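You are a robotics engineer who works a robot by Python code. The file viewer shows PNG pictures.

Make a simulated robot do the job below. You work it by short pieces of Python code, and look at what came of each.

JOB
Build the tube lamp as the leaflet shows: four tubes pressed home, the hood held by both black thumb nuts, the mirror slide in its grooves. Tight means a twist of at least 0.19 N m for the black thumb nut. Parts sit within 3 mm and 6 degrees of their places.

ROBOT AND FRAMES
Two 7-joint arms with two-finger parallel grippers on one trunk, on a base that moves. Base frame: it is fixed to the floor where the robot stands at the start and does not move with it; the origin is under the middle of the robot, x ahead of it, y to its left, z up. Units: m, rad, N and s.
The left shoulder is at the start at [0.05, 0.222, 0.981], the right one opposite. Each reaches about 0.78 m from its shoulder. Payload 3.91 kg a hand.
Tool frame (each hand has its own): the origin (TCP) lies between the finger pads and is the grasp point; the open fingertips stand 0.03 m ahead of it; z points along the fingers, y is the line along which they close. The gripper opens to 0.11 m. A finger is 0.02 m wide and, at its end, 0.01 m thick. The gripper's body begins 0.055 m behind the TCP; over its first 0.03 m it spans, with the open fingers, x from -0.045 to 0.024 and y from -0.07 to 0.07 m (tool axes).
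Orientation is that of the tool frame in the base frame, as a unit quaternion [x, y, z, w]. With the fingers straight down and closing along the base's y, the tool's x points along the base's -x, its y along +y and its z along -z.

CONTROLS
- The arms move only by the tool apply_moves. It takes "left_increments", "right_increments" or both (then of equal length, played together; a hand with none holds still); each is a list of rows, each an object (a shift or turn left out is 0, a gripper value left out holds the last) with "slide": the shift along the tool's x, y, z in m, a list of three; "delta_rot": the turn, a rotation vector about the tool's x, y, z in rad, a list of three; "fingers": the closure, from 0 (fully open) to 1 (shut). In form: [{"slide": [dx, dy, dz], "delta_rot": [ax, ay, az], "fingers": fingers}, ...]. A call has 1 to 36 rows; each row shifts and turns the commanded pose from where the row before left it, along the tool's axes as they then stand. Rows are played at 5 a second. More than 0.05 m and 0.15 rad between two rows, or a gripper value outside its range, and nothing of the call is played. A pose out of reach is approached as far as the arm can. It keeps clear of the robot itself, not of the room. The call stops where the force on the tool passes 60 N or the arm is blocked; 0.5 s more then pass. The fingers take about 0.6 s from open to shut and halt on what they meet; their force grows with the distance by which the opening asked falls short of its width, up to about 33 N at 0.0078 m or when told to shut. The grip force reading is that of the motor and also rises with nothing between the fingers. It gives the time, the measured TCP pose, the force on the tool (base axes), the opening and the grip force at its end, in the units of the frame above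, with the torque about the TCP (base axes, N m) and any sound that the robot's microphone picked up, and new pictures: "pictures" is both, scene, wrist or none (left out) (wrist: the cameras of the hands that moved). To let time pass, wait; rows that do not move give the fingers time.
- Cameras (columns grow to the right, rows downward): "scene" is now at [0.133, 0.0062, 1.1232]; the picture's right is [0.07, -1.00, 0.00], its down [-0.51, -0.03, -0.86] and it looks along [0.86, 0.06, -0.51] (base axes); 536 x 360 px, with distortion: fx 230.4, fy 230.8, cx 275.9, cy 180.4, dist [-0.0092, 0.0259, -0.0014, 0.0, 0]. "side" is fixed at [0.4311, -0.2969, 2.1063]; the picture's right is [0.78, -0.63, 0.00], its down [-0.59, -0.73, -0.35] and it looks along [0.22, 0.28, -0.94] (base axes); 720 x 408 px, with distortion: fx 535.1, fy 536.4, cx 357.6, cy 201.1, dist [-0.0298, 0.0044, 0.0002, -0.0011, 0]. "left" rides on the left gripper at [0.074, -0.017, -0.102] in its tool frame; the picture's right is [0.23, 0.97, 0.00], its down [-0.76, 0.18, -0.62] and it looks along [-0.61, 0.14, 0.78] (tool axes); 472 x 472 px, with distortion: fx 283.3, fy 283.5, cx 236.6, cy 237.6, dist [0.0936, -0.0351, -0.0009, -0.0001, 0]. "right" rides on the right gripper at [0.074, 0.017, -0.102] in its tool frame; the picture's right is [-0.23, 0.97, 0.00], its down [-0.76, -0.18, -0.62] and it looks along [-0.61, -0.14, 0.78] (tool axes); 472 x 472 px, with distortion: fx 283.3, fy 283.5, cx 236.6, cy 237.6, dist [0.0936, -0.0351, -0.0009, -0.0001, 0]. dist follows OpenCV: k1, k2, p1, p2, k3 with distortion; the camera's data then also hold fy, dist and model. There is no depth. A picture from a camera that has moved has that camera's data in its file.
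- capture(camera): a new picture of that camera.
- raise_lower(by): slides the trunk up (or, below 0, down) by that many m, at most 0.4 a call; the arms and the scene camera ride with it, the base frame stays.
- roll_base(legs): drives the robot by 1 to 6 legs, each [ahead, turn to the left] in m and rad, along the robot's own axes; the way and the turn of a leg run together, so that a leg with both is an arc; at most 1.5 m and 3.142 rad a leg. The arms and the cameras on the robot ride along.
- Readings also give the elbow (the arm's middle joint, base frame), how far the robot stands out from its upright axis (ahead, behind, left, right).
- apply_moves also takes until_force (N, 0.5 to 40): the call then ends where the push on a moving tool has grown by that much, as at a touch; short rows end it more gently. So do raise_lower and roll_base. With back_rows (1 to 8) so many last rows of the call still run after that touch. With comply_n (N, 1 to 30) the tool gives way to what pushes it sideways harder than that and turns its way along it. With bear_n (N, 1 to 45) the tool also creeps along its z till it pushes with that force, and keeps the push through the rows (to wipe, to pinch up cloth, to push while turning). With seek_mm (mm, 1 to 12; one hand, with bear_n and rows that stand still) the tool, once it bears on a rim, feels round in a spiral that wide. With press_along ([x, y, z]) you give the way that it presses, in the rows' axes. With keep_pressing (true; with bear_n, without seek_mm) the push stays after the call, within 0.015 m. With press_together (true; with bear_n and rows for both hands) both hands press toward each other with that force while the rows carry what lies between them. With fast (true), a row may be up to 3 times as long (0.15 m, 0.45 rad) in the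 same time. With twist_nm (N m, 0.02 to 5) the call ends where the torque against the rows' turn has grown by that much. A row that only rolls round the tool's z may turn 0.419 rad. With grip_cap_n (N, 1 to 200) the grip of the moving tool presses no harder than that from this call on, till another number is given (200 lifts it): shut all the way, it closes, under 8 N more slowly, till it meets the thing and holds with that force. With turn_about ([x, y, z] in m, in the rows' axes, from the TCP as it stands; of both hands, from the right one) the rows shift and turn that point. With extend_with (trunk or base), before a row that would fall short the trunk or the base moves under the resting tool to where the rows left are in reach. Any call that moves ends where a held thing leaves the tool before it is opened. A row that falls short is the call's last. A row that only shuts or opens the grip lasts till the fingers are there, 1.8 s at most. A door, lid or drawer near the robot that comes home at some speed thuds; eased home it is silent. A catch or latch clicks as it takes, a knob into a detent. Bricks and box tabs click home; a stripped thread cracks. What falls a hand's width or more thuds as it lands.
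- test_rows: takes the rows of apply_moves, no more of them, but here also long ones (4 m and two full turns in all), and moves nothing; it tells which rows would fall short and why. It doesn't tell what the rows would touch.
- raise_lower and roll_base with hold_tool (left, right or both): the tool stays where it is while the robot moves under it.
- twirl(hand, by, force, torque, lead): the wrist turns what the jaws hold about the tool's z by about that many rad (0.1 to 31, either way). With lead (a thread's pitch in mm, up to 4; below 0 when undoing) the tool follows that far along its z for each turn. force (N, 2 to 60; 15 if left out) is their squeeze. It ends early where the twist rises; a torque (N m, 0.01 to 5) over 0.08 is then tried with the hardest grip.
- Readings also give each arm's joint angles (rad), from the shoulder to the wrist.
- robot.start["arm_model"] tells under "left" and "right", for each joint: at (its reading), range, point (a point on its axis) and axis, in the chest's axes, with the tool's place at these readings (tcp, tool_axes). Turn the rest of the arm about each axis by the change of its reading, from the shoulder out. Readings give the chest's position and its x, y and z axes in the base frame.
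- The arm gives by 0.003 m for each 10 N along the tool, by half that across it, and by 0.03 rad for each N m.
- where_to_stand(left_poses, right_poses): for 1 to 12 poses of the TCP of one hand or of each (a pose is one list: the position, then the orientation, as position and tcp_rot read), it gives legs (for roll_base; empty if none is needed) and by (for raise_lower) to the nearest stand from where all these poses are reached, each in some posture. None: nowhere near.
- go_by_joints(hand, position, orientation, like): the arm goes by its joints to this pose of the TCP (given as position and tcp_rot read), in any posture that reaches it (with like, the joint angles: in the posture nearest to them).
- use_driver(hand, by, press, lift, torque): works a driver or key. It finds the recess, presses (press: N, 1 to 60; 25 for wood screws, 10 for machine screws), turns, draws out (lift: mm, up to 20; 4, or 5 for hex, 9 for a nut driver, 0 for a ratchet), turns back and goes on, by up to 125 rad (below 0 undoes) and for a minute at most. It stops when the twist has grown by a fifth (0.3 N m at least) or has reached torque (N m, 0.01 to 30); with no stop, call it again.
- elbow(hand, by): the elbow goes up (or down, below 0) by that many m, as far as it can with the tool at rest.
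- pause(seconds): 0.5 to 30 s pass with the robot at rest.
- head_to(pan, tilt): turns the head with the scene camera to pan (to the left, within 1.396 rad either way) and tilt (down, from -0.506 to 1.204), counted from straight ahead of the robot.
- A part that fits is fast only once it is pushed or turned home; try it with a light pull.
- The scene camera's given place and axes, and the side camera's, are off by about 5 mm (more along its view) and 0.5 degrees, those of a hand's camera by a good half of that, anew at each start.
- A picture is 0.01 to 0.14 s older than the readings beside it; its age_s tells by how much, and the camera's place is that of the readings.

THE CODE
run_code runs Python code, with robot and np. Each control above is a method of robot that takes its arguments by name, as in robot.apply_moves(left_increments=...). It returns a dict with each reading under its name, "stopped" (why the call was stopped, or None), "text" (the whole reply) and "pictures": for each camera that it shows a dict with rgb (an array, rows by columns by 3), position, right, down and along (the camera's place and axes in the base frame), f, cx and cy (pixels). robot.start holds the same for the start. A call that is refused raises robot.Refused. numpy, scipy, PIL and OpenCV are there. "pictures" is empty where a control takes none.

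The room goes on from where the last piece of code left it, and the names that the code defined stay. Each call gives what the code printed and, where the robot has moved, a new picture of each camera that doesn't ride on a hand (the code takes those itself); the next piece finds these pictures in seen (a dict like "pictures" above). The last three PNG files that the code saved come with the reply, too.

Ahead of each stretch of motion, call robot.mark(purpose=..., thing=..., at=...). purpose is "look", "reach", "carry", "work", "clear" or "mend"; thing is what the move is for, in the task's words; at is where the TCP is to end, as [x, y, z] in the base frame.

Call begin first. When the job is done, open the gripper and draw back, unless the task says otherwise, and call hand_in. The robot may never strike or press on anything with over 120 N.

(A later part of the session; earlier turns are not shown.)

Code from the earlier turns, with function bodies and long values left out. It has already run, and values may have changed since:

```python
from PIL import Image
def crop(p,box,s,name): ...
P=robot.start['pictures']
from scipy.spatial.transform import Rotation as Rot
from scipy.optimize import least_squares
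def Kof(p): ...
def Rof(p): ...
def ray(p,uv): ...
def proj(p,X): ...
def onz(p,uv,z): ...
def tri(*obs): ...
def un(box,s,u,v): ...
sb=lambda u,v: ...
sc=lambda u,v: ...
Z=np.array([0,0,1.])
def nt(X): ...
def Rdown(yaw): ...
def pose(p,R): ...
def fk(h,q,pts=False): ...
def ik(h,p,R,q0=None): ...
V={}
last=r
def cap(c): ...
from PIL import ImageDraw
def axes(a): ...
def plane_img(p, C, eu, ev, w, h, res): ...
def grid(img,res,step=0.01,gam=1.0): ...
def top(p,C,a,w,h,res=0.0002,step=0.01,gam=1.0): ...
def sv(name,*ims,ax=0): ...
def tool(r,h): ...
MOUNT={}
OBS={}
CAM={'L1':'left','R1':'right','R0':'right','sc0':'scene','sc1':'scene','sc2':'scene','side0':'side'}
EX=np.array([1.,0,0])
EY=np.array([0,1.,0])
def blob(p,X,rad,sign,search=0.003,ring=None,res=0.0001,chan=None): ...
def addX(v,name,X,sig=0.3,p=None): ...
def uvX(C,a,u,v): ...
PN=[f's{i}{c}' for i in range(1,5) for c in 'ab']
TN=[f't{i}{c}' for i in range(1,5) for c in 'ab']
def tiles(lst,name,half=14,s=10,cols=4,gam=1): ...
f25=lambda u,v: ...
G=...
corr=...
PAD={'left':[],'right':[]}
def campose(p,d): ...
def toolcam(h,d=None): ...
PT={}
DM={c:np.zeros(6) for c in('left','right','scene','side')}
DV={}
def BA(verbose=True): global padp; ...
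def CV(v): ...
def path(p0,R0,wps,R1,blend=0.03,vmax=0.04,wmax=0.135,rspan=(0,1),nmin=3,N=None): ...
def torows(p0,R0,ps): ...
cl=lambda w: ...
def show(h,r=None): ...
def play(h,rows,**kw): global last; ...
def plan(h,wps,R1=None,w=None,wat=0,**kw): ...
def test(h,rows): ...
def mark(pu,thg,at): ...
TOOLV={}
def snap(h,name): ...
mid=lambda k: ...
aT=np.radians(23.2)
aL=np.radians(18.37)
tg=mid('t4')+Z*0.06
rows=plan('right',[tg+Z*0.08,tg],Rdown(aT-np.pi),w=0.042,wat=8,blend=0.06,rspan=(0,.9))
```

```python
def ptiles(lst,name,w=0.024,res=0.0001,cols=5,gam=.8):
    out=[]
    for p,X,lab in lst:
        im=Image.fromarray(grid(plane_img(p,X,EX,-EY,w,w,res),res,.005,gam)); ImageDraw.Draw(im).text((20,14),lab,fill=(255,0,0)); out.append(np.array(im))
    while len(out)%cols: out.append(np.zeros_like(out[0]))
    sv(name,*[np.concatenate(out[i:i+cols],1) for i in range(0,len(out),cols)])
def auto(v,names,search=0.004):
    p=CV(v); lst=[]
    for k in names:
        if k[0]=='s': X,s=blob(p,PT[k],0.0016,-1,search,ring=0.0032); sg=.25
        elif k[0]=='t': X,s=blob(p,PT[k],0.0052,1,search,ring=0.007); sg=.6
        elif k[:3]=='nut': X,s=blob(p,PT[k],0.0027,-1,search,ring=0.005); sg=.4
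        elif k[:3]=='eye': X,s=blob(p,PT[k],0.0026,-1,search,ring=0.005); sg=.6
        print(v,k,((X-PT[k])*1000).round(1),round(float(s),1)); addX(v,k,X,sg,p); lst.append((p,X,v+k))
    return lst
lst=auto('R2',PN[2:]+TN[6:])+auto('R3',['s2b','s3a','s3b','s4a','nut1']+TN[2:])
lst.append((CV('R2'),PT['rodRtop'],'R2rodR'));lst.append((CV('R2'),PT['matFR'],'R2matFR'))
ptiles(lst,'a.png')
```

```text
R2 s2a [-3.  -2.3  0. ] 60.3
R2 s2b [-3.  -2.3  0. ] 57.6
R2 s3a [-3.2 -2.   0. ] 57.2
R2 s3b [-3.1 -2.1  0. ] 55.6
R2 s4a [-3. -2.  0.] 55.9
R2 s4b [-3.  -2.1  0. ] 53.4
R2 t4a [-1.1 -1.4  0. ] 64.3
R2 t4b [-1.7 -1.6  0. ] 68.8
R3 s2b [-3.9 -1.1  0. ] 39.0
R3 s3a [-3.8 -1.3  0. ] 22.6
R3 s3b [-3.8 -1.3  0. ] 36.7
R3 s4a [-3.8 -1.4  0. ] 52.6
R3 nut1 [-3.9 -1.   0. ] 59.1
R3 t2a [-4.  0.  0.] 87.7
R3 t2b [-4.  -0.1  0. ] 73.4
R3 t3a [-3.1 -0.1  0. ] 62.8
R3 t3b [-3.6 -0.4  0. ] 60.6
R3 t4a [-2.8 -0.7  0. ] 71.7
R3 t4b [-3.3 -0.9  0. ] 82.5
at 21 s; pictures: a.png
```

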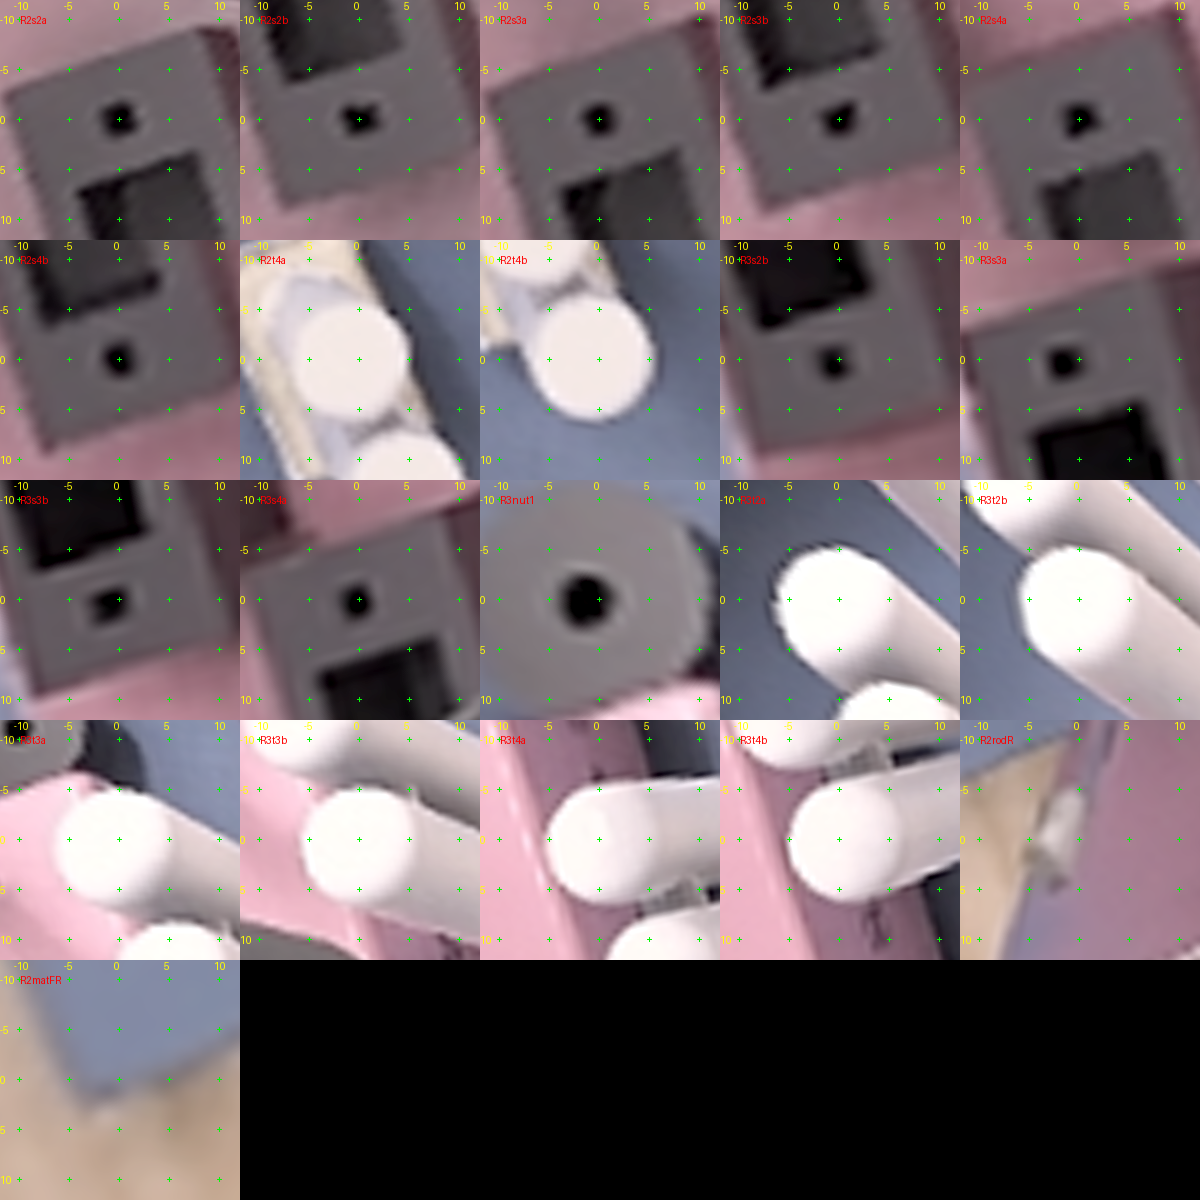

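```python
def off(v,k,dx,dy,sg=.4,base=None):
    p=CV(v); B=PT[k] if base is None else base; addX(v,k,B+EX*dx/1000-EY*dy/1000,sg,p)
B={lab:X for p,X,lab in lst}
auto('R3',['s2b','s3a','s3b','s4a','nut1'],search=0.0062)
for v,k,dx,dy in[('R2','t4a',-.8,.2),('R2','t4b',-.5,.2),('R3','t2a',-.3,.4),('R3','t2b',0,.4),('R3','t3a',-.5,.9),('R3','t3b',.2,.6),('R3','t4a',.9,.5),('R3','t4b',.9,.3)]: off(v,k,dx,dy,.5,B[v+k])
off('R2','rodRtop',-2.3,2.4,.6); off('R2','matFR',-3.3,3,.5)
BA()
for v in('R2','R3'):
    T,R=TOOLV[v]; print(R.T@(V[v]['position']-T),Rot.from_matrix(R.T@Rof(V[v])@MOUNT['right'][1].T).as_rotvec())
```

```text
R3 s2b [-4.4 -1.4  0. ] 47.4
R3 s3a [-5.2 -1.8  0. ] 54.4
R3 s3b [-4.7 -1.8  0. ] 53.3
R3 s4a [-4.  -1.6  0. ] 56.7
R3 nut1 [-5.2 -1.1  0. ] 89.7
pad left 0.23
pad right 0.42
L1 19 rms 0.09 max 0.30 matFL [-0.3 -0.1  0.2 -0.5 -0.5 -0.1]
R1 20 rms 0.09 max 0.24 matFR [-0.1  0.  -0.4  0.9 -0.   0.1]
R2 10 rms 0.12 max 0.35 rodRtop [ 0.1 -0.1 -0.1 -0.1  0.4  0.4]
R3 11 rms 0.08 max 0.26 t4a [-0.2 -0.   0.1  0.4 -0.4  0.1]
sc0 7 rms 0.15 max 0.29 matFR [-0.1 -0.2 -0.1  0.7  0.7 -1.7]
sc2 20 rms 0.11 max 0.27 matFR [ 0.   0.1  0.  -0.4 -0.3  0.2]
side0 23 rms 0.23 max 0.66 s3a [ 0.  -0.   0.  -0.1 -0.2 -0. ]
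left [-2.9  0.1 -3.9 -4.  -0.6 -2.6]
right [-2.1  1.3  7.3  5.3  1.7 -3. ]
scene [-0.1  4.5 -2.2 -5.1 -2.8 -1.6]
side [ 1.7 -1.   2.6 -2.1 -4.4 -0.7]
pad [0.0096 0.028  0.0006]
eye1 [0.5636 0.1392 0.974 ] [0.8 0.8 2.3]
eye2 [0.7228 0.2025 0.9739] [1.2 1.1 2.5]
matFL [0.5051 0.2081 0.8072] [1.1 1.2 2.7]
matFR [ 0.6789 -0.1935  0.8078] [0.8 0.9 2.5]
nut1 [0.693  0.111  0.8224] [0.8 0.8 2.4]
rodLtop [0.7123 0.0724 1.0361] [0.6 0.7 2.2]
rodRtop [ 0.7672 -0.0906  1.0347] [0.6 0.5 2.1]
s1a [0.6941 0.0546 0.8737] [0.7 0.7 2.4]
s1b [0.7013 0.0329 0.8736] [0.7 0.7 2.4]
s2a [0.6833 0.0112 0.8735] [0.6 0.6 2.2]
s2b [ 0.6905 -0.0106  0.874 ] [0.6 0.6 2.2]
s3a [ 0.6996 -0.0381  0.8741] [0.6 0.6 2.2]
s3b [ 0.7069 -0.0597  0.8739] [0.6 0.6 2.2]
s4a [ 0.7343 -0.0664  0.874 ] [0.6 0.6 2.2]
s4b [ 0.7415 -0.0882  0.8738] [0.6 0.6 2.3]
t1a [0.7486 0.1594 0.9588] [0.9 1.  2.4]
t1b [0.7544 0.1461 0.9588] [0.9 0.9 2.4]
t2a [0.7724 0.1044 0.9591] [0.7 0.7 2.1]
t2b [0.7781 0.091  0.959 ] [0.7 0.7 2.1]
t3a [0.7959 0.0491 0.959 ] [0.6 0.6 2.1]
t3b [0.8018 0.0361 0.9589] [0.6 0.6 2.1]
t4a [ 0.8198 -0.0057  0.9586] [0.6 0.6 2.1]
t4b [ 0.8255 -0.0191  0.959 ] [0.6 0.6 2.1]
[ 0.0735  0.0175 -0.1014] [0.0007 0.0006 0.0022]
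[ 0.075   0.0174 -0.1029] [-0.0011  0.0004 -0.0027]
at 21 s; pictures: none, as the robot has not moved
```

```python
print(V['L1']['position'],cap('left')['position'],V['L1']['along'],cap('left')['along'],last['left_position'],last['chest position'])
def toolc(h,p=None):
    p=p or cap(h); R=Rof(p)@MOUNT[h][1].T; return p['position']-R@MOUNT[h][0],R
def best(h):
    T1,R1=toolc(h);T2,R2=tool(last,h); return (T1+T2)/2,Rot.from_matrix([R1,R2]).mean().as_matrix()
print(toolc('right'),tool(last,'right'))
def plan(h,wps,R1=None,w=None,wat=0,**kw):
    p0,R0=best(h); rows=torows(p0,R0,path(p0,R0,wps,R0 if R1 is None else R1,**kw))
    if w is not None: rows[wat]['fingers']=cl(w)
    return rows
g=mid('t4');g[2]=0.947
mark('reach','first tube',g)
rows=plan('right',[g+Z*.05,g],Rdown(aT-np.pi),vmax=.025,rspan=(0,.4))
play('right',rows); snap('right','R4')
play('right',[{'fingers':1.0}]); snap('right','R5')
sv('a.png',*[np.array(Image.fromarray(V[k]['rgb']).crop((130,70,370,310)).resize((720,720),Image.LANCZOS)) for k in('R4','R5')],ax=1)
print(toolc('right'))
```

```text
[0.4857 0.0693 1.3921] [0.4857 0.0693 1.3921] [ 0.5237  0.339  -0.7816] [ 0.5237  0.3389 -0.7816] [0.548, 0.1107, 1.2891] [0.3196, -0.1447, 1.1815]
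(array([ 0.8244, -0.0112,  1.019 ]), array([[ 0.9172,  0.3983, -0.0035],
       [ 0.3983, -0.9173,  0.0003],
       [-0.0031, -0.0017, -1.    ]])) (array([ 0.8232, -0.011 ,  1.0181]), array([[ 0.9183,  0.3958, -0.0043],
       [ 0.3958, -0.9183,  0.0012],
       [-0.0035, -0.0028, -1.    ]]))
right t 22.1 p [ 0.8234 -0.0124  0.9463] yaw -156.93 z [-0.0008  0.0039 -1.    ] F [-0.1, -0.2, -0.5] M [-0.01, -0.02, -0.05] w 0.0418 0.1 q [1.845, 0.124, -2.21, 1.227, -1.066, 1.131, 0.838] | stop: None
   > right joints allow a turn about the tool's z of: [2.269, -3.84]
right t 22.6 p [ 0.8235 -0.0127  0.9465] yaw -156.93 z [ 0.0016  0.0024 -1.    ] F [-0.2, -1.0, -0.4] M [-0.05, 0.01, -0.01] w 0.0255 33.7 q [1.847, 0.124, -2.21, 1.227, -1.066, 1.131, 0.838] | stop: None
   > left_mean force: [0.09, -0.02, -0.07]
   > right_mean force: [-0.22, 0.03, 0.2]
   > right joints allow a turn about the tool's z of: [2.269, -3.84]
(array([ 0.8225, -0.0122,  0.9485]), array([[ 0.9182,  0.3962,  0.0019],
       [ 0.3962, -0.9182,  0.0022],
       [ 0.0026, -0.0013, -1.    ]]))
at 23 s; pictures: scene, side, a.png
```

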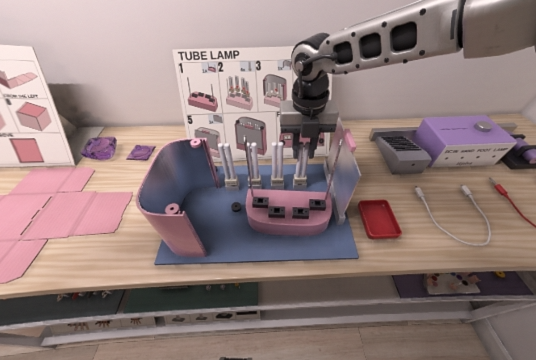

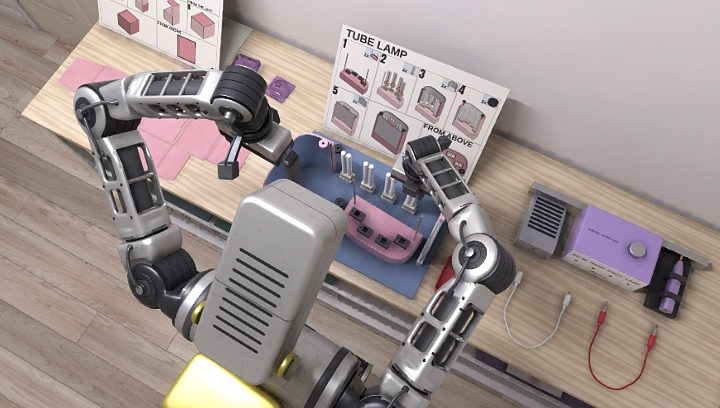

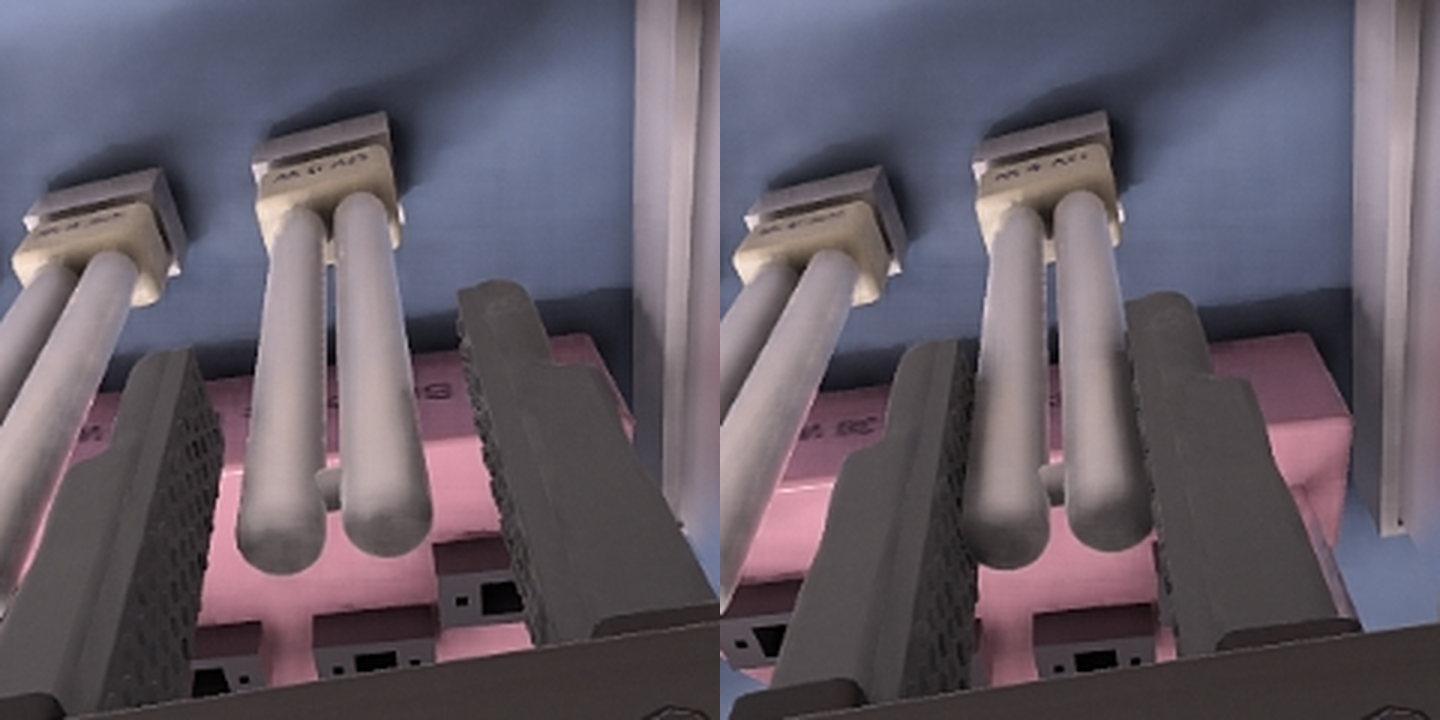

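```python
mL,lL=axes(aL); zS=0.874
s=mid('s4'); s[2]=1.022
T,R=best('right')
mark('carry','first tube',s-Z*0.026)
rows=plan('right',[T+Z*0.05,T+Z*0.08-mL*0.02,s+mL*.004+lL*.026+Z*0.004,s],Rdown(aL-np.pi),vmax=.02,blend=0.014,rspan=(.3,.9))
play('right',rows); snap('right','R6'); snap('left','L6'); snap('scene','sc6')
def zoom(p,X,half,size=700):
    u,v=proj(p,X)[0]; u=int(round(u));v=int(round(v))
    return np.array(Image.fromarray(p['rgb']).crop((u-half,v-half,u+half,v+half)).resize((size,size),Image.LANCZOS))
sv('a.png',zoom(CV('R6'),s-Z*.06,110),zoom(CV('sc6'),mid('s4')+Z*.02,30),ax=1)
sv('b.png',zoom(CV('L6'),mid('s4')+Z*.02,35),zoom(CV('L6'),mid('t4')-Z*.14,35),ax=1)
```

```text
right t 25.5 p [ 0.7382 -0.0767  1.0201] yaw -161.81 z [-0.0003  0.002  -1.    ] F [0.3, 0.4, -0.5] M [0.01, 0.0, 0.02] w 0.0255 32.8 q [2.175, 0.351, -2.213, 1.805, -1.056, 1.1, 1.169] | stop: None
   > right joints allow a turn about the tool's z of: [2.094, -4.189]
at 25 s; pictures: scene, side, a.png, b.png
```

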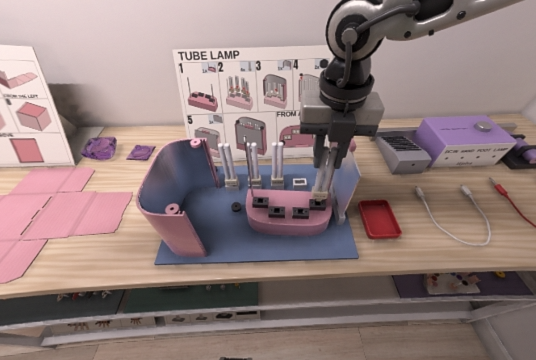

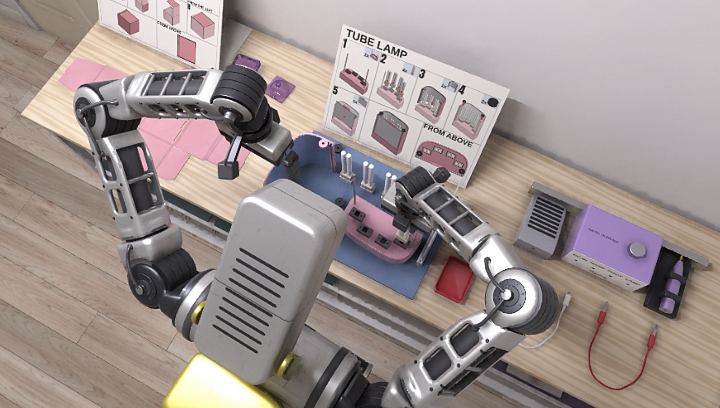

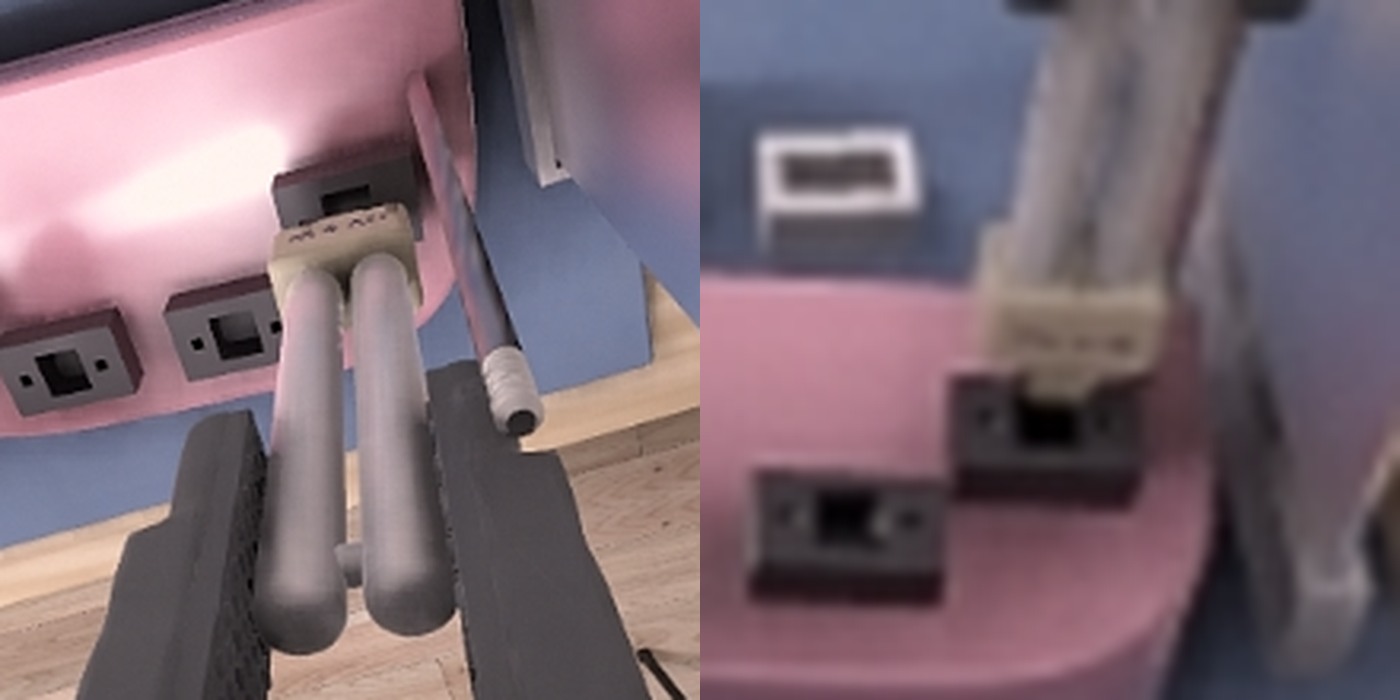

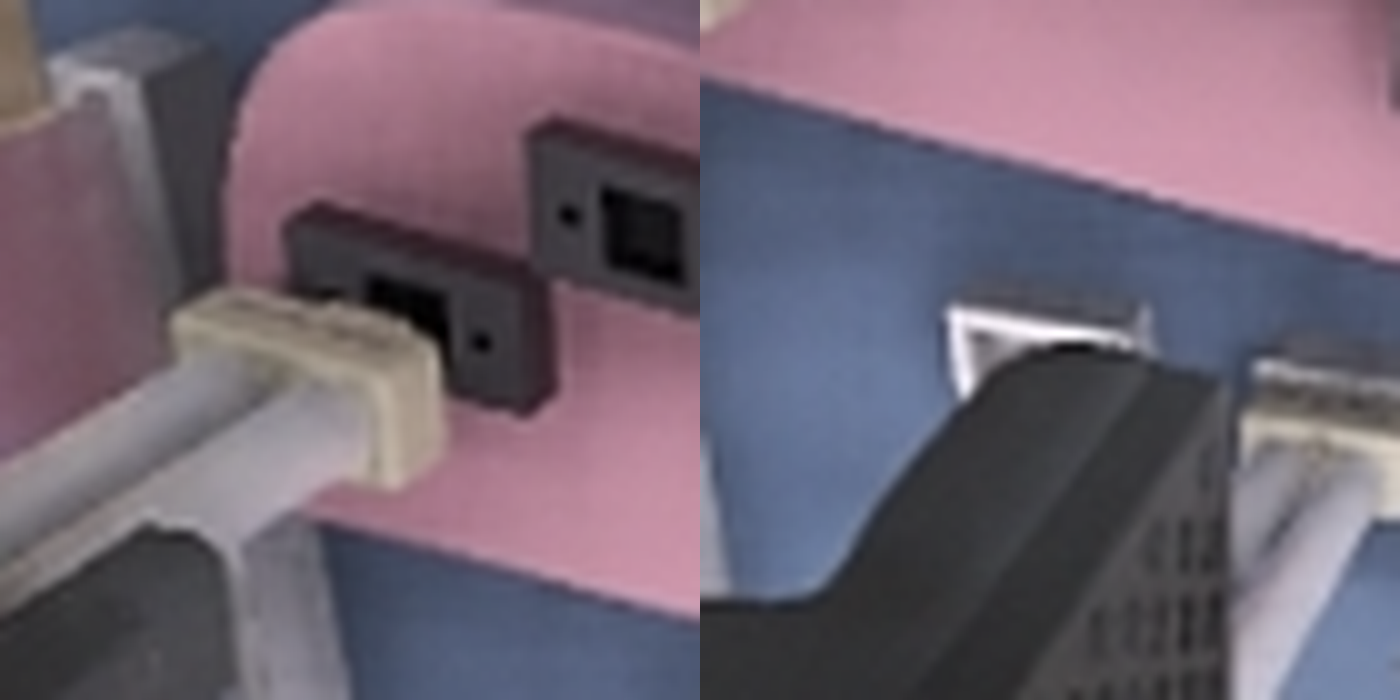

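```python
auto('R6',['s2a','s2b','s3a'],search=0.003)
zc=lambda p,X,half,u,v,size=700:(lambda c:(int(round(c[0]))-half+(u+.5)*2*half/size-.5,int(round(c[1]))-half+(v+.5)*2*half/size-.5))(proj(p,X)[0])
OBS[('R6','rodRtop')]=(np.array(zc(CV('R6'),s-Z*.06,110,521,421)),.5)
OBS[('R6','s3b')]=(np.array(zc(CV('R6'),s-Z*.06,110,276.5,327)),.4)
auto('R6',['s1a','s1b'],search=0.003)
BA()
DV['L6']=DV['L1'];DV['sc6']=DV['sc2']
def boxl(c,h):
    c=np.array(c);h=np.array(h);L=[]
    for ax in range(3):
        o=[i for i in range(3) if i!=ax]
        for a in(-1,1):
            for b in(-1,1):
                p=c.copy();p[o[0]]+=a*h[o[0]];p[o[1]]+=b*h[o[1]];q=p.copy();p[ax]-=h[ax];q[ax]+=h[ax];L.append(np.linspace(p,q,6))
    return L
def circ(c,r): a=np.linspace(0,2*np.pi,40); return np.array(c)+np.c_[r*np.cos(a),r*np.sin(a),0*a]
def over(p,X,half,lines,size=700,gam=1):
    u,v=np.round(proj(p,X)[0]).astype(int); im=Image.fromarray((255*(zoom(p,X,half,size)/255.)**gam).astype(np.uint8)); d=ImageDraw.Draw(im)
    for L_ in lines:
        q=(proj(p,L_)-[u-half,v-half]+.5)*size/(2*half)-.5; d.line([tuple(a) for a in q],fill=(0,255,0))
    return np.array(im)
def tubel(top_,R,p=None):
    # tube frame like the tool: z down from the top
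    L=boxl([0,0,.1265],[.009,.016,.008])+boxl([0,0,.1425],[.0058,.0058,.008])+[circ([0,y,0],.006) for y in(-.00725,.00725)]+[circ([0,y,.1185],.006) for y in(-.00725,.00725)]
    return [top_+l@R.T for l in L]
def toolv(v):
    p=CV(v); c=toolcam(CAM[v]); R=Rof(p)@Rof(c).T; return p['position']-R@c['position'],R
T,R=toolv('R6'); print(T,R)
lines=tubel(T+R@[0,0,-.0115],R)+[mid('s4')+l@Rdown(aL).T for l in boxl([0,0,0],[.0105,.018,0])+boxl([0,0,0],[.0062,.0062,0])]
sv('a.png',over(CV('R6'),T-Z*.1,45,lines),over(CV('R6'),T,45,lines),ax=1)
sv('b.png',over(CV('L6'),mid('s4')+Z*.02,25,lines),over(CV('sc6'),mid('s4')+Z*.02,20,lines),ax=1)
```

```text
R6 s2a [-2.1 -0.3  0. ] 70.9
R6 s2b [-2.  -0.3  0. ] 69.0
R6 s3a [-2.  -0.4  0. ] 78.0
R6 s1a [-2.1 -0.1  0. ] 97.6
R6 s1b [-2.1 -0.3  0. ] 92.9
pad left 0.22
pad right 0.47
L1 19 rms 0.11 max 0.46 rodRtop [-0.3 -0.1  0.2 -0.6 -0.6 -0.2]
R1 20 rms 0.10 max 0.26 matFR [-0.  -0.  -0.5  1.5 -0.4  0.1]
R2 10 rms 0.18 max 0.65 rodRtop [-0.1  0.3 -0.2 -0.5 -0.   0.7]
R3 11 rms 0.09 max 0.25 t4a [-0.1  0.4  0.3 -0.3 -0.2  0.1]
R6 7 rms 0.11 max 0.24 rodRtop [-0.3 -1.1 -0.1  0.6 -0.1 -0.3]
sc0 7 rms 0.12 max 0.25 nut1 [-0.1 -0.2 -0.1  1.3  1.  -2. ]
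sc2 20 rms 0.12 max 0.36 t4a [ 0.   0.1 -0.  -0.4 -0.3  0.2]
side0 23 rms 0.22 max 0.67 s3a [ 0.  -0.   0.  -0.1 -0.2 -0. ]
left [-2.9 -0.1 -4.5 -4.6 -1.  -2.8]
right [-2.2  1.   6.7  3.8  2.  -2.7]
scene [ 0.   4.3 -2.5 -4.6 -2.7 -2. ]
side [ 1.1 -0.9  3.  -2.  -4.  -0.8]
pad [0.0097 0.0283 0.0009]
eye1 [0.5635 0.1388 0.9748] [0.8 0.8 2.3]
eye2 [0.7225 0.2021 0.9748] [1.2 1.  2.4]
matFL [0.5051 0.2077 0.808 ] [1.  1.2 2.6]
matFR [ 0.6787 -0.1935  0.8093] [0.7 0.8 2.5]
nut1 [0.6929 0.1105 0.8236] [0.7 0.8 2.3]
rodLtop [0.712  0.0721 1.0371] [0.6 0.6 2.1]
rodRtop [ 0.7665 -0.0907  1.0363] [0.5 0.4 2. ]
s1a [0.6939 0.0543 0.8748] [0.6 0.6 2.1]
s1b [0.7011 0.0326 0.8748] [0.6 0.6 2.1]
s2a [0.6831 0.011  0.8746] [0.6 0.5 2.1]
s2b [ 0.6904 -0.0108  0.875 ] [0.6 0.5 2.1]
s3a [ 0.6995 -0.0383  0.8752] [0.5 0.5 2.1]
s3b [ 0.7067 -0.06    0.875 ] [0.5 0.5 2.1]
s4a [ 0.7341 -0.0666  0.8751] [0.5 0.5 2.1]
s4b [ 0.7413 -0.0883  0.875 ] [0.6 0.5 2.2]
t1a [0.7484 0.159  0.9597] [0.8 0.9 2.3]
t1b [0.7541 0.1457 0.9597] [0.8 0.9 2.3]
t2a [0.7722 0.1041 0.9598] [0.6 0.7 2.1]
t2b [0.778  0.0908 0.9597] [0.6 0.6 2. ]
t3a [0.7958 0.049  0.9596] [0.6 0.6 2.1]
t3b [0.8016 0.0359 0.9595] [0.6 0.6 2.1]
t4a [ 0.8196 -0.0058  0.9591] [0.6 0.5 2.1]
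t4b [ 0.8253 -0.0192  0.9595] [0.6 0.5 2.1]
[ 0.7378 -0.0769  1.0209] [[ 0.9498  0.3128  0.0011]
 [ 0.3128 -0.9498  0.0047]
 [ 0.0025 -0.0041 -1.    ]]
at 25 s; pictures: a.png, b.png
```

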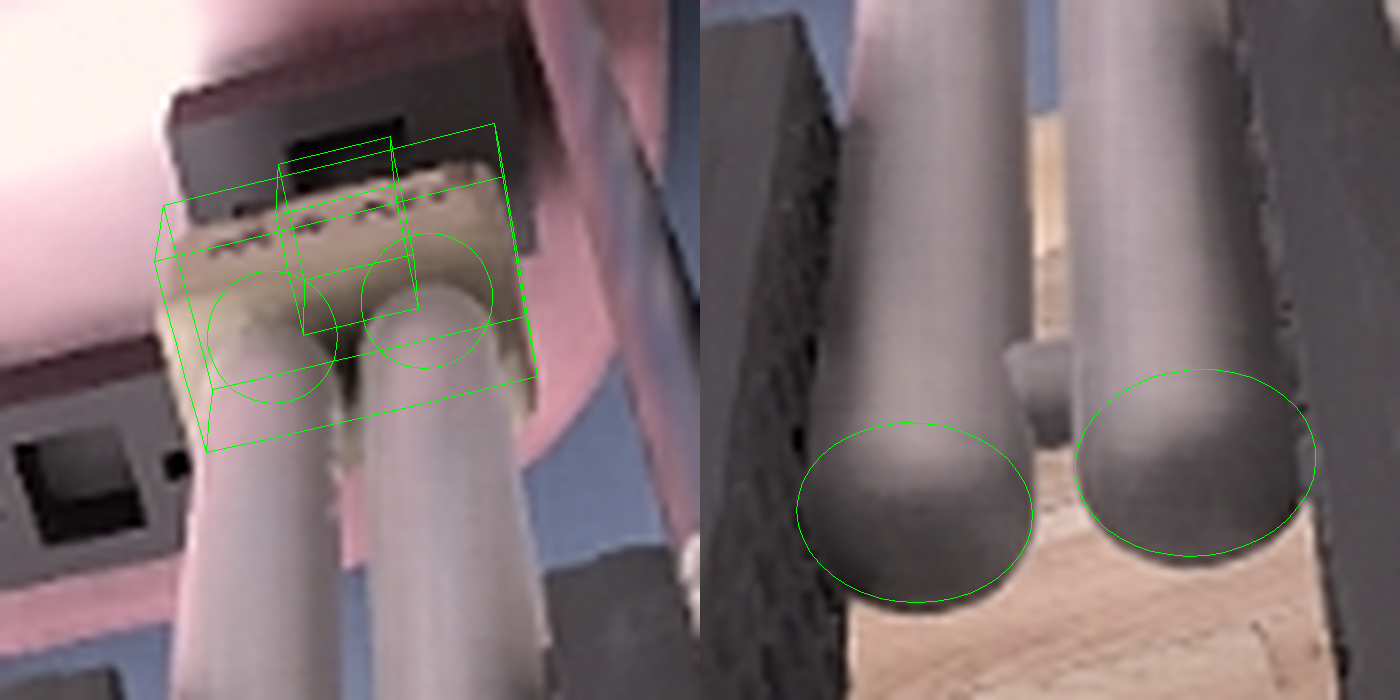

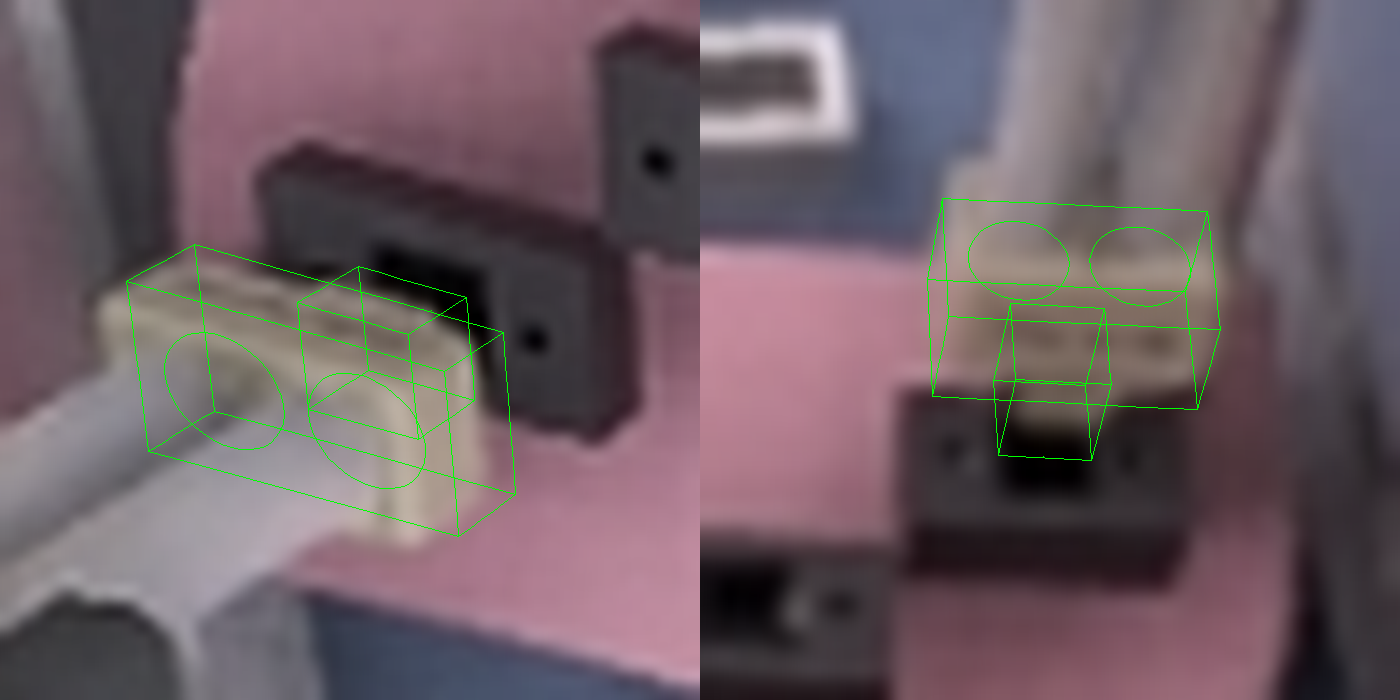

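```python
def tubel(top_,R,z0=.107,z1=.127,z2=.143):
    L=boxl([0,0,(z0+z1)/2],[.009,.016,(z1-z0)/2])+boxl([0,0,(z1+z2)/2],[.0058,.0058,(z2-z1)/2])+[circ([0,y,0],.006) for y in(-.00725,.00725)]+[circ([0,y,z0],.006) for y in(-.00725,.00725)]
    return [top_+l@R.T for l in L]
lines=tubel(T+R@[0,0,-.012],R)
l3=tubel(mid('t3'),Rdown(aT))+tubel(mid('t4'),Rdown(aT))
sv('a.png',over(CV('R6'),T-Z*.1,35,lines),over(CV('R3'),mid('t4')-Z*.11,30,l3),ax=1)
sv('b.png',over(CV('L6'),mid('s4')+Z*.02,25,lines),over(CV('sc6'),mid('s4')+Z*.02,20,lines),ax=1)
```

```text
at 25 s; pictures: a.png, b.png
```

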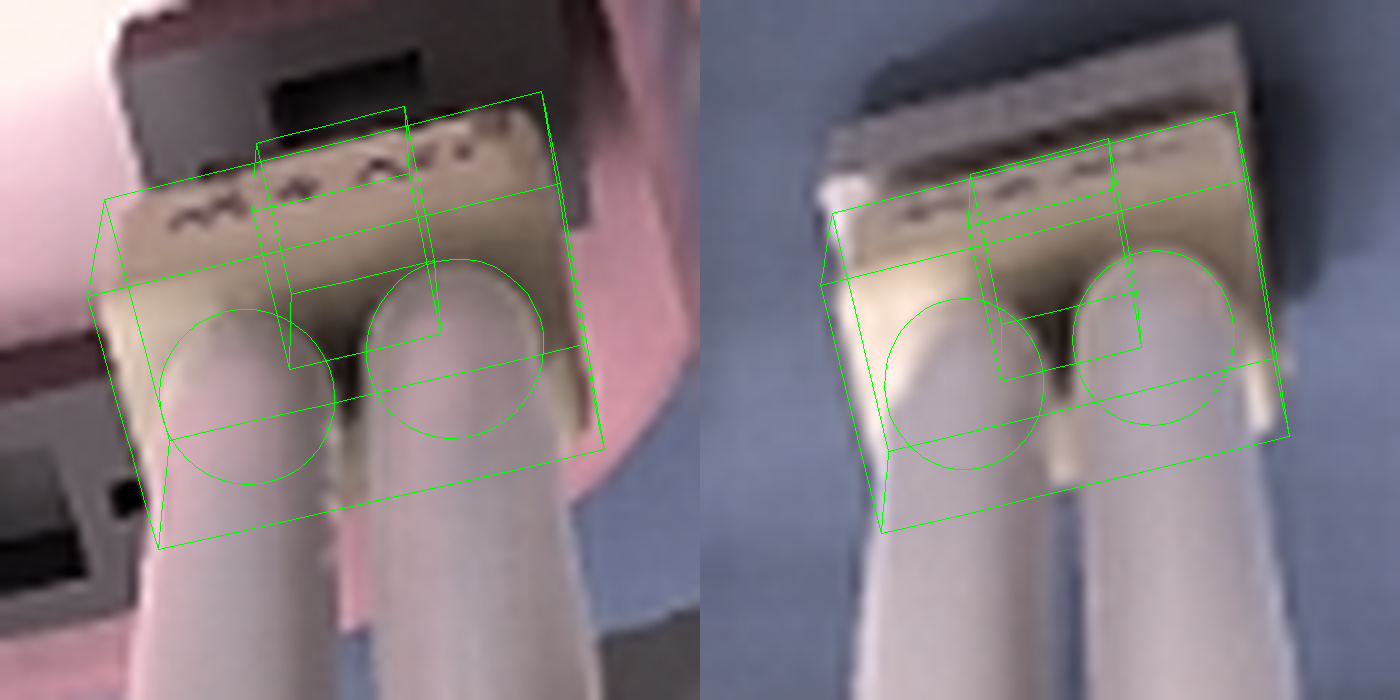

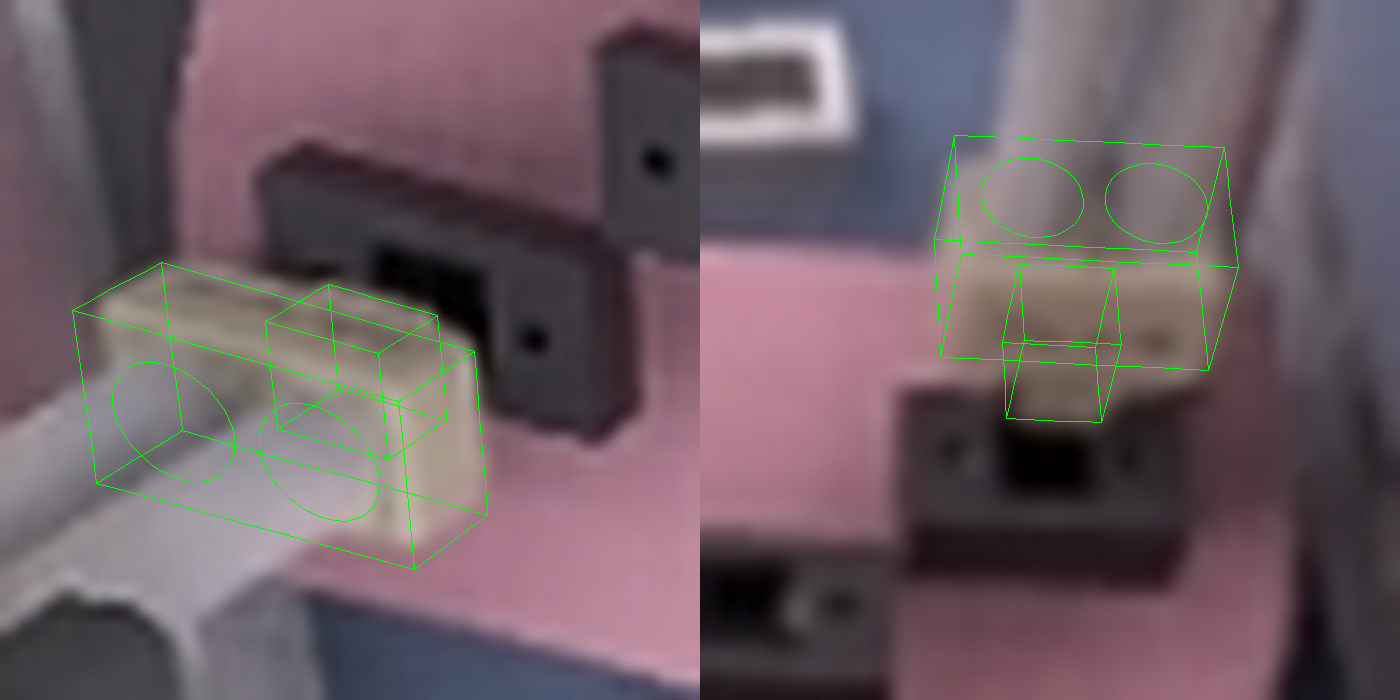

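```python
def rel(h,ds,dr=None,w=None):
    # world-axis shifts -> rows
    p0,R0=best(h); ps=[];p=p0.copy();R=R0.copy()
    for i,d in enumerate(ds):
        p=p+np.array(d,float)
        if dr is not None and i<len(dr): R=Rot.from_rotvec(dr[i]).as_matrix()@R
        ps.append((p,R))
    rows=torows(p0,R0,ps)
    if w is not None: rows[0]['fingers']=cl(w)
    return rows
mark('work','first tube',[*mid('s4')[:2],0.99])
play('right',rel('right',[[.0005,-.0009,-.005]]+[[0,0,-.005]]+[[0,0,-.003]]*9),until_force=6)
snap('right','R7');snap('scene','sc7');DV['sc7']=DV['sc2']
sv('a.png',zoom(CV('R7'),mid('s4')+Z*.02,50),zoom(CV('sc7'),mid('s4')+Z*.02,25),ax=1)
print(toolc('right')[0])
```

```text
right t 28.0 p [ 0.7383 -0.0769  0.993 ] yaw -161.70 z [ 0.  0. -1.] F [-0.1, 2.1, 0.5] M [-0.17, -0.11, 0.0] w 0.0255 33.0 q [2.122, 0.335, -2.244, 1.81, -1.108, 1.044, 1.194] | stop: stopped in row 10 (right hand): the force on the tool changed by as much as was asked; the commanded pose now lies on the row's line, as far along as the tool got
   > right joints allow a turn about the tool's z of: [2.094, -4.189]
   > heard: snap
[ 0.7386 -0.0767  0.9932]
at 28 s; pictures: scene, side, a.png
```

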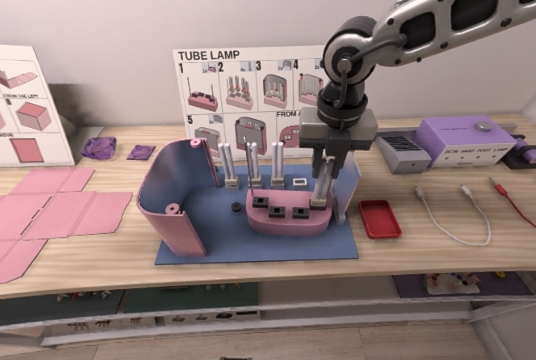

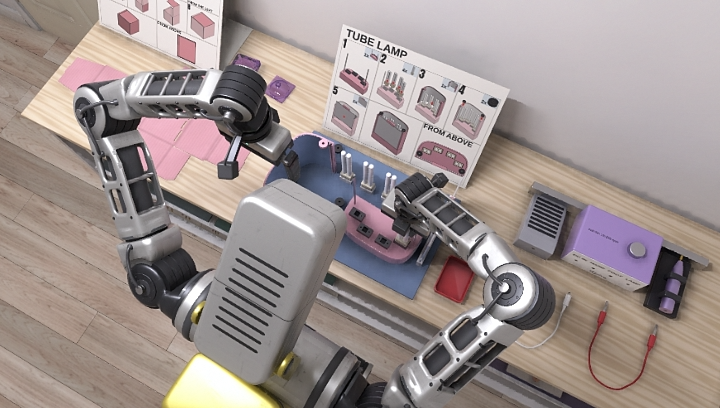

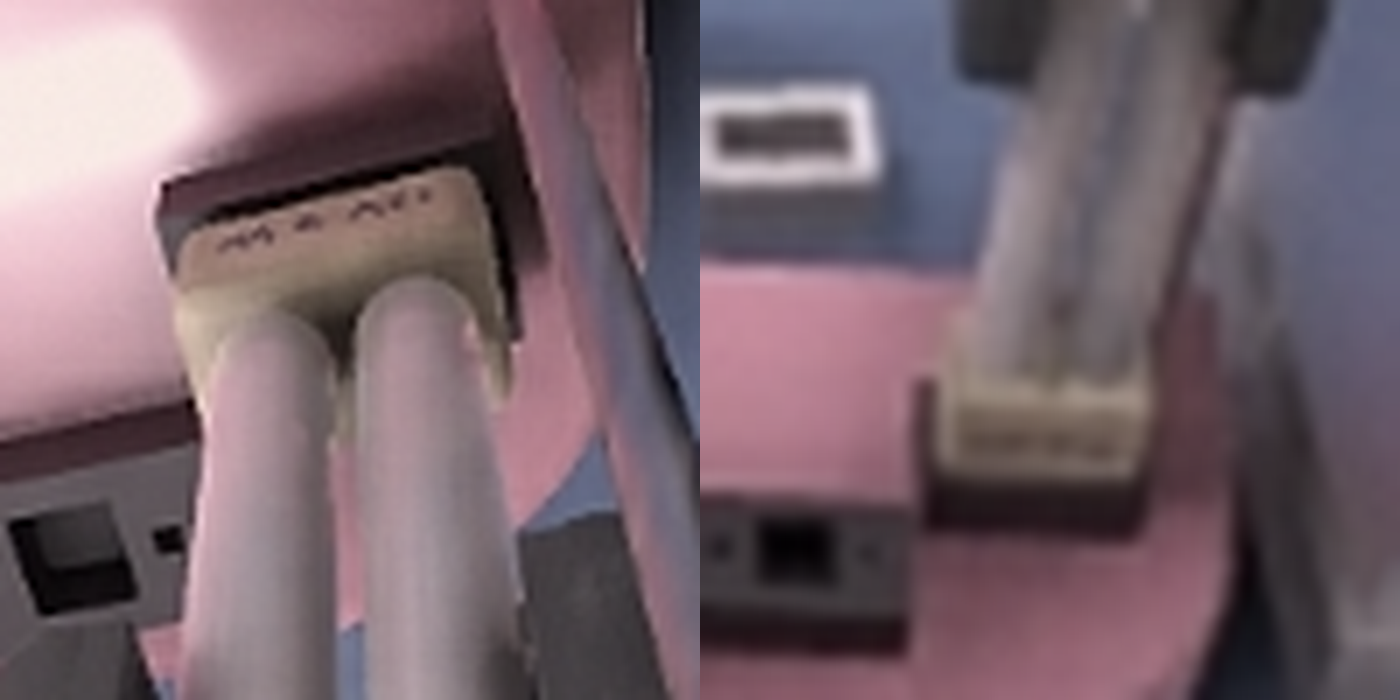

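```python
def zrows(ds): return [{'slide':[0,0,float(d)]} for d in ds]
play('right',zrows([.0015]*4),until_force=14); print(toolc('right')[0])
play('right',zrows([0,0]))
```

```text
right t 29.1 p [ 0.7382 -0.0769  0.993 ] yaw -161.70 z [ 0.002   0.0003 -1.    ] F [-1.2, 0.7, 12.8] M [-0.19, 0.07, 0.02] w 0.0255 33.1 q [2.119, 0.335, -2.244, 1.806, -1.11, 1.044, 1.192] | stop: None
   > right joints allow a turn about the tool's z of: [1.92, -4.189]
[ 0.7385 -0.0766  0.9932]
right t 29.6 p [ 0.7383 -0.0769  0.993 ] yaw -161.70 z [ 0.002   0.0003 -1.    ] F [-1.0, -0.4, 13.1] M [-0.17, 0.11, 0.03] w 0.0255 33.1 q [2.119, 0.335, -2.243, 1.806, -1.11, 1.044, 1.192] | stop: None
   > left_mean force: [-0.17, 0.01, 0.22]
   > right_mean force: [-1.44, 0.56, 12.99]
   > right joints allow a turn about the tool's z of: [1.92, -4.189]
at 30 s; pictures: scene, side
```

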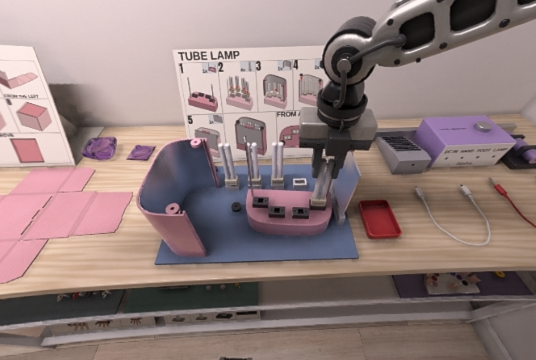

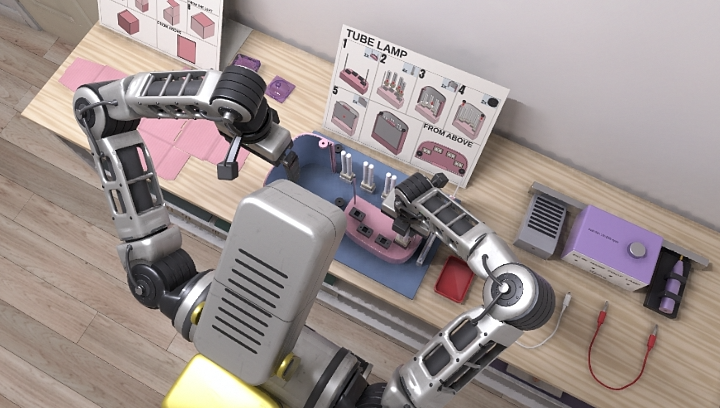

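```python
play('right',zrows([-.004,-.003,0,0])); print(toolc('right')[0])
snap('right','R8')
sv('a.png',zoom(CV('R7'),mid('s4')+Z*.02,50),zoom(CV('R8'),mid('s4')+Z*.02,50),ax=1)
```

```text
right t 30.5 p [ 0.7383 -0.077   0.993 ] yaw -161.70 z [ 0.  0. -1.] F [-0.5, 3.7, -1.0] M [-0.08, -0.11, -0.01] w 0.0255 33.6 q [2.122, 0.337, -2.243, 1.812, -1.11, 1.044, 1.194] | stop: None
   > left_mean force: [0.52, -0.06, 0.04]
   > right_mean force: [-0.95, 3.14, -2.32]
   > right joints allow a turn about the tool's z of: [2.094, -4.189]
[ 0.7386 -0.0767  0.9933]
at 31 s; pictures: scene, side, a.png
```

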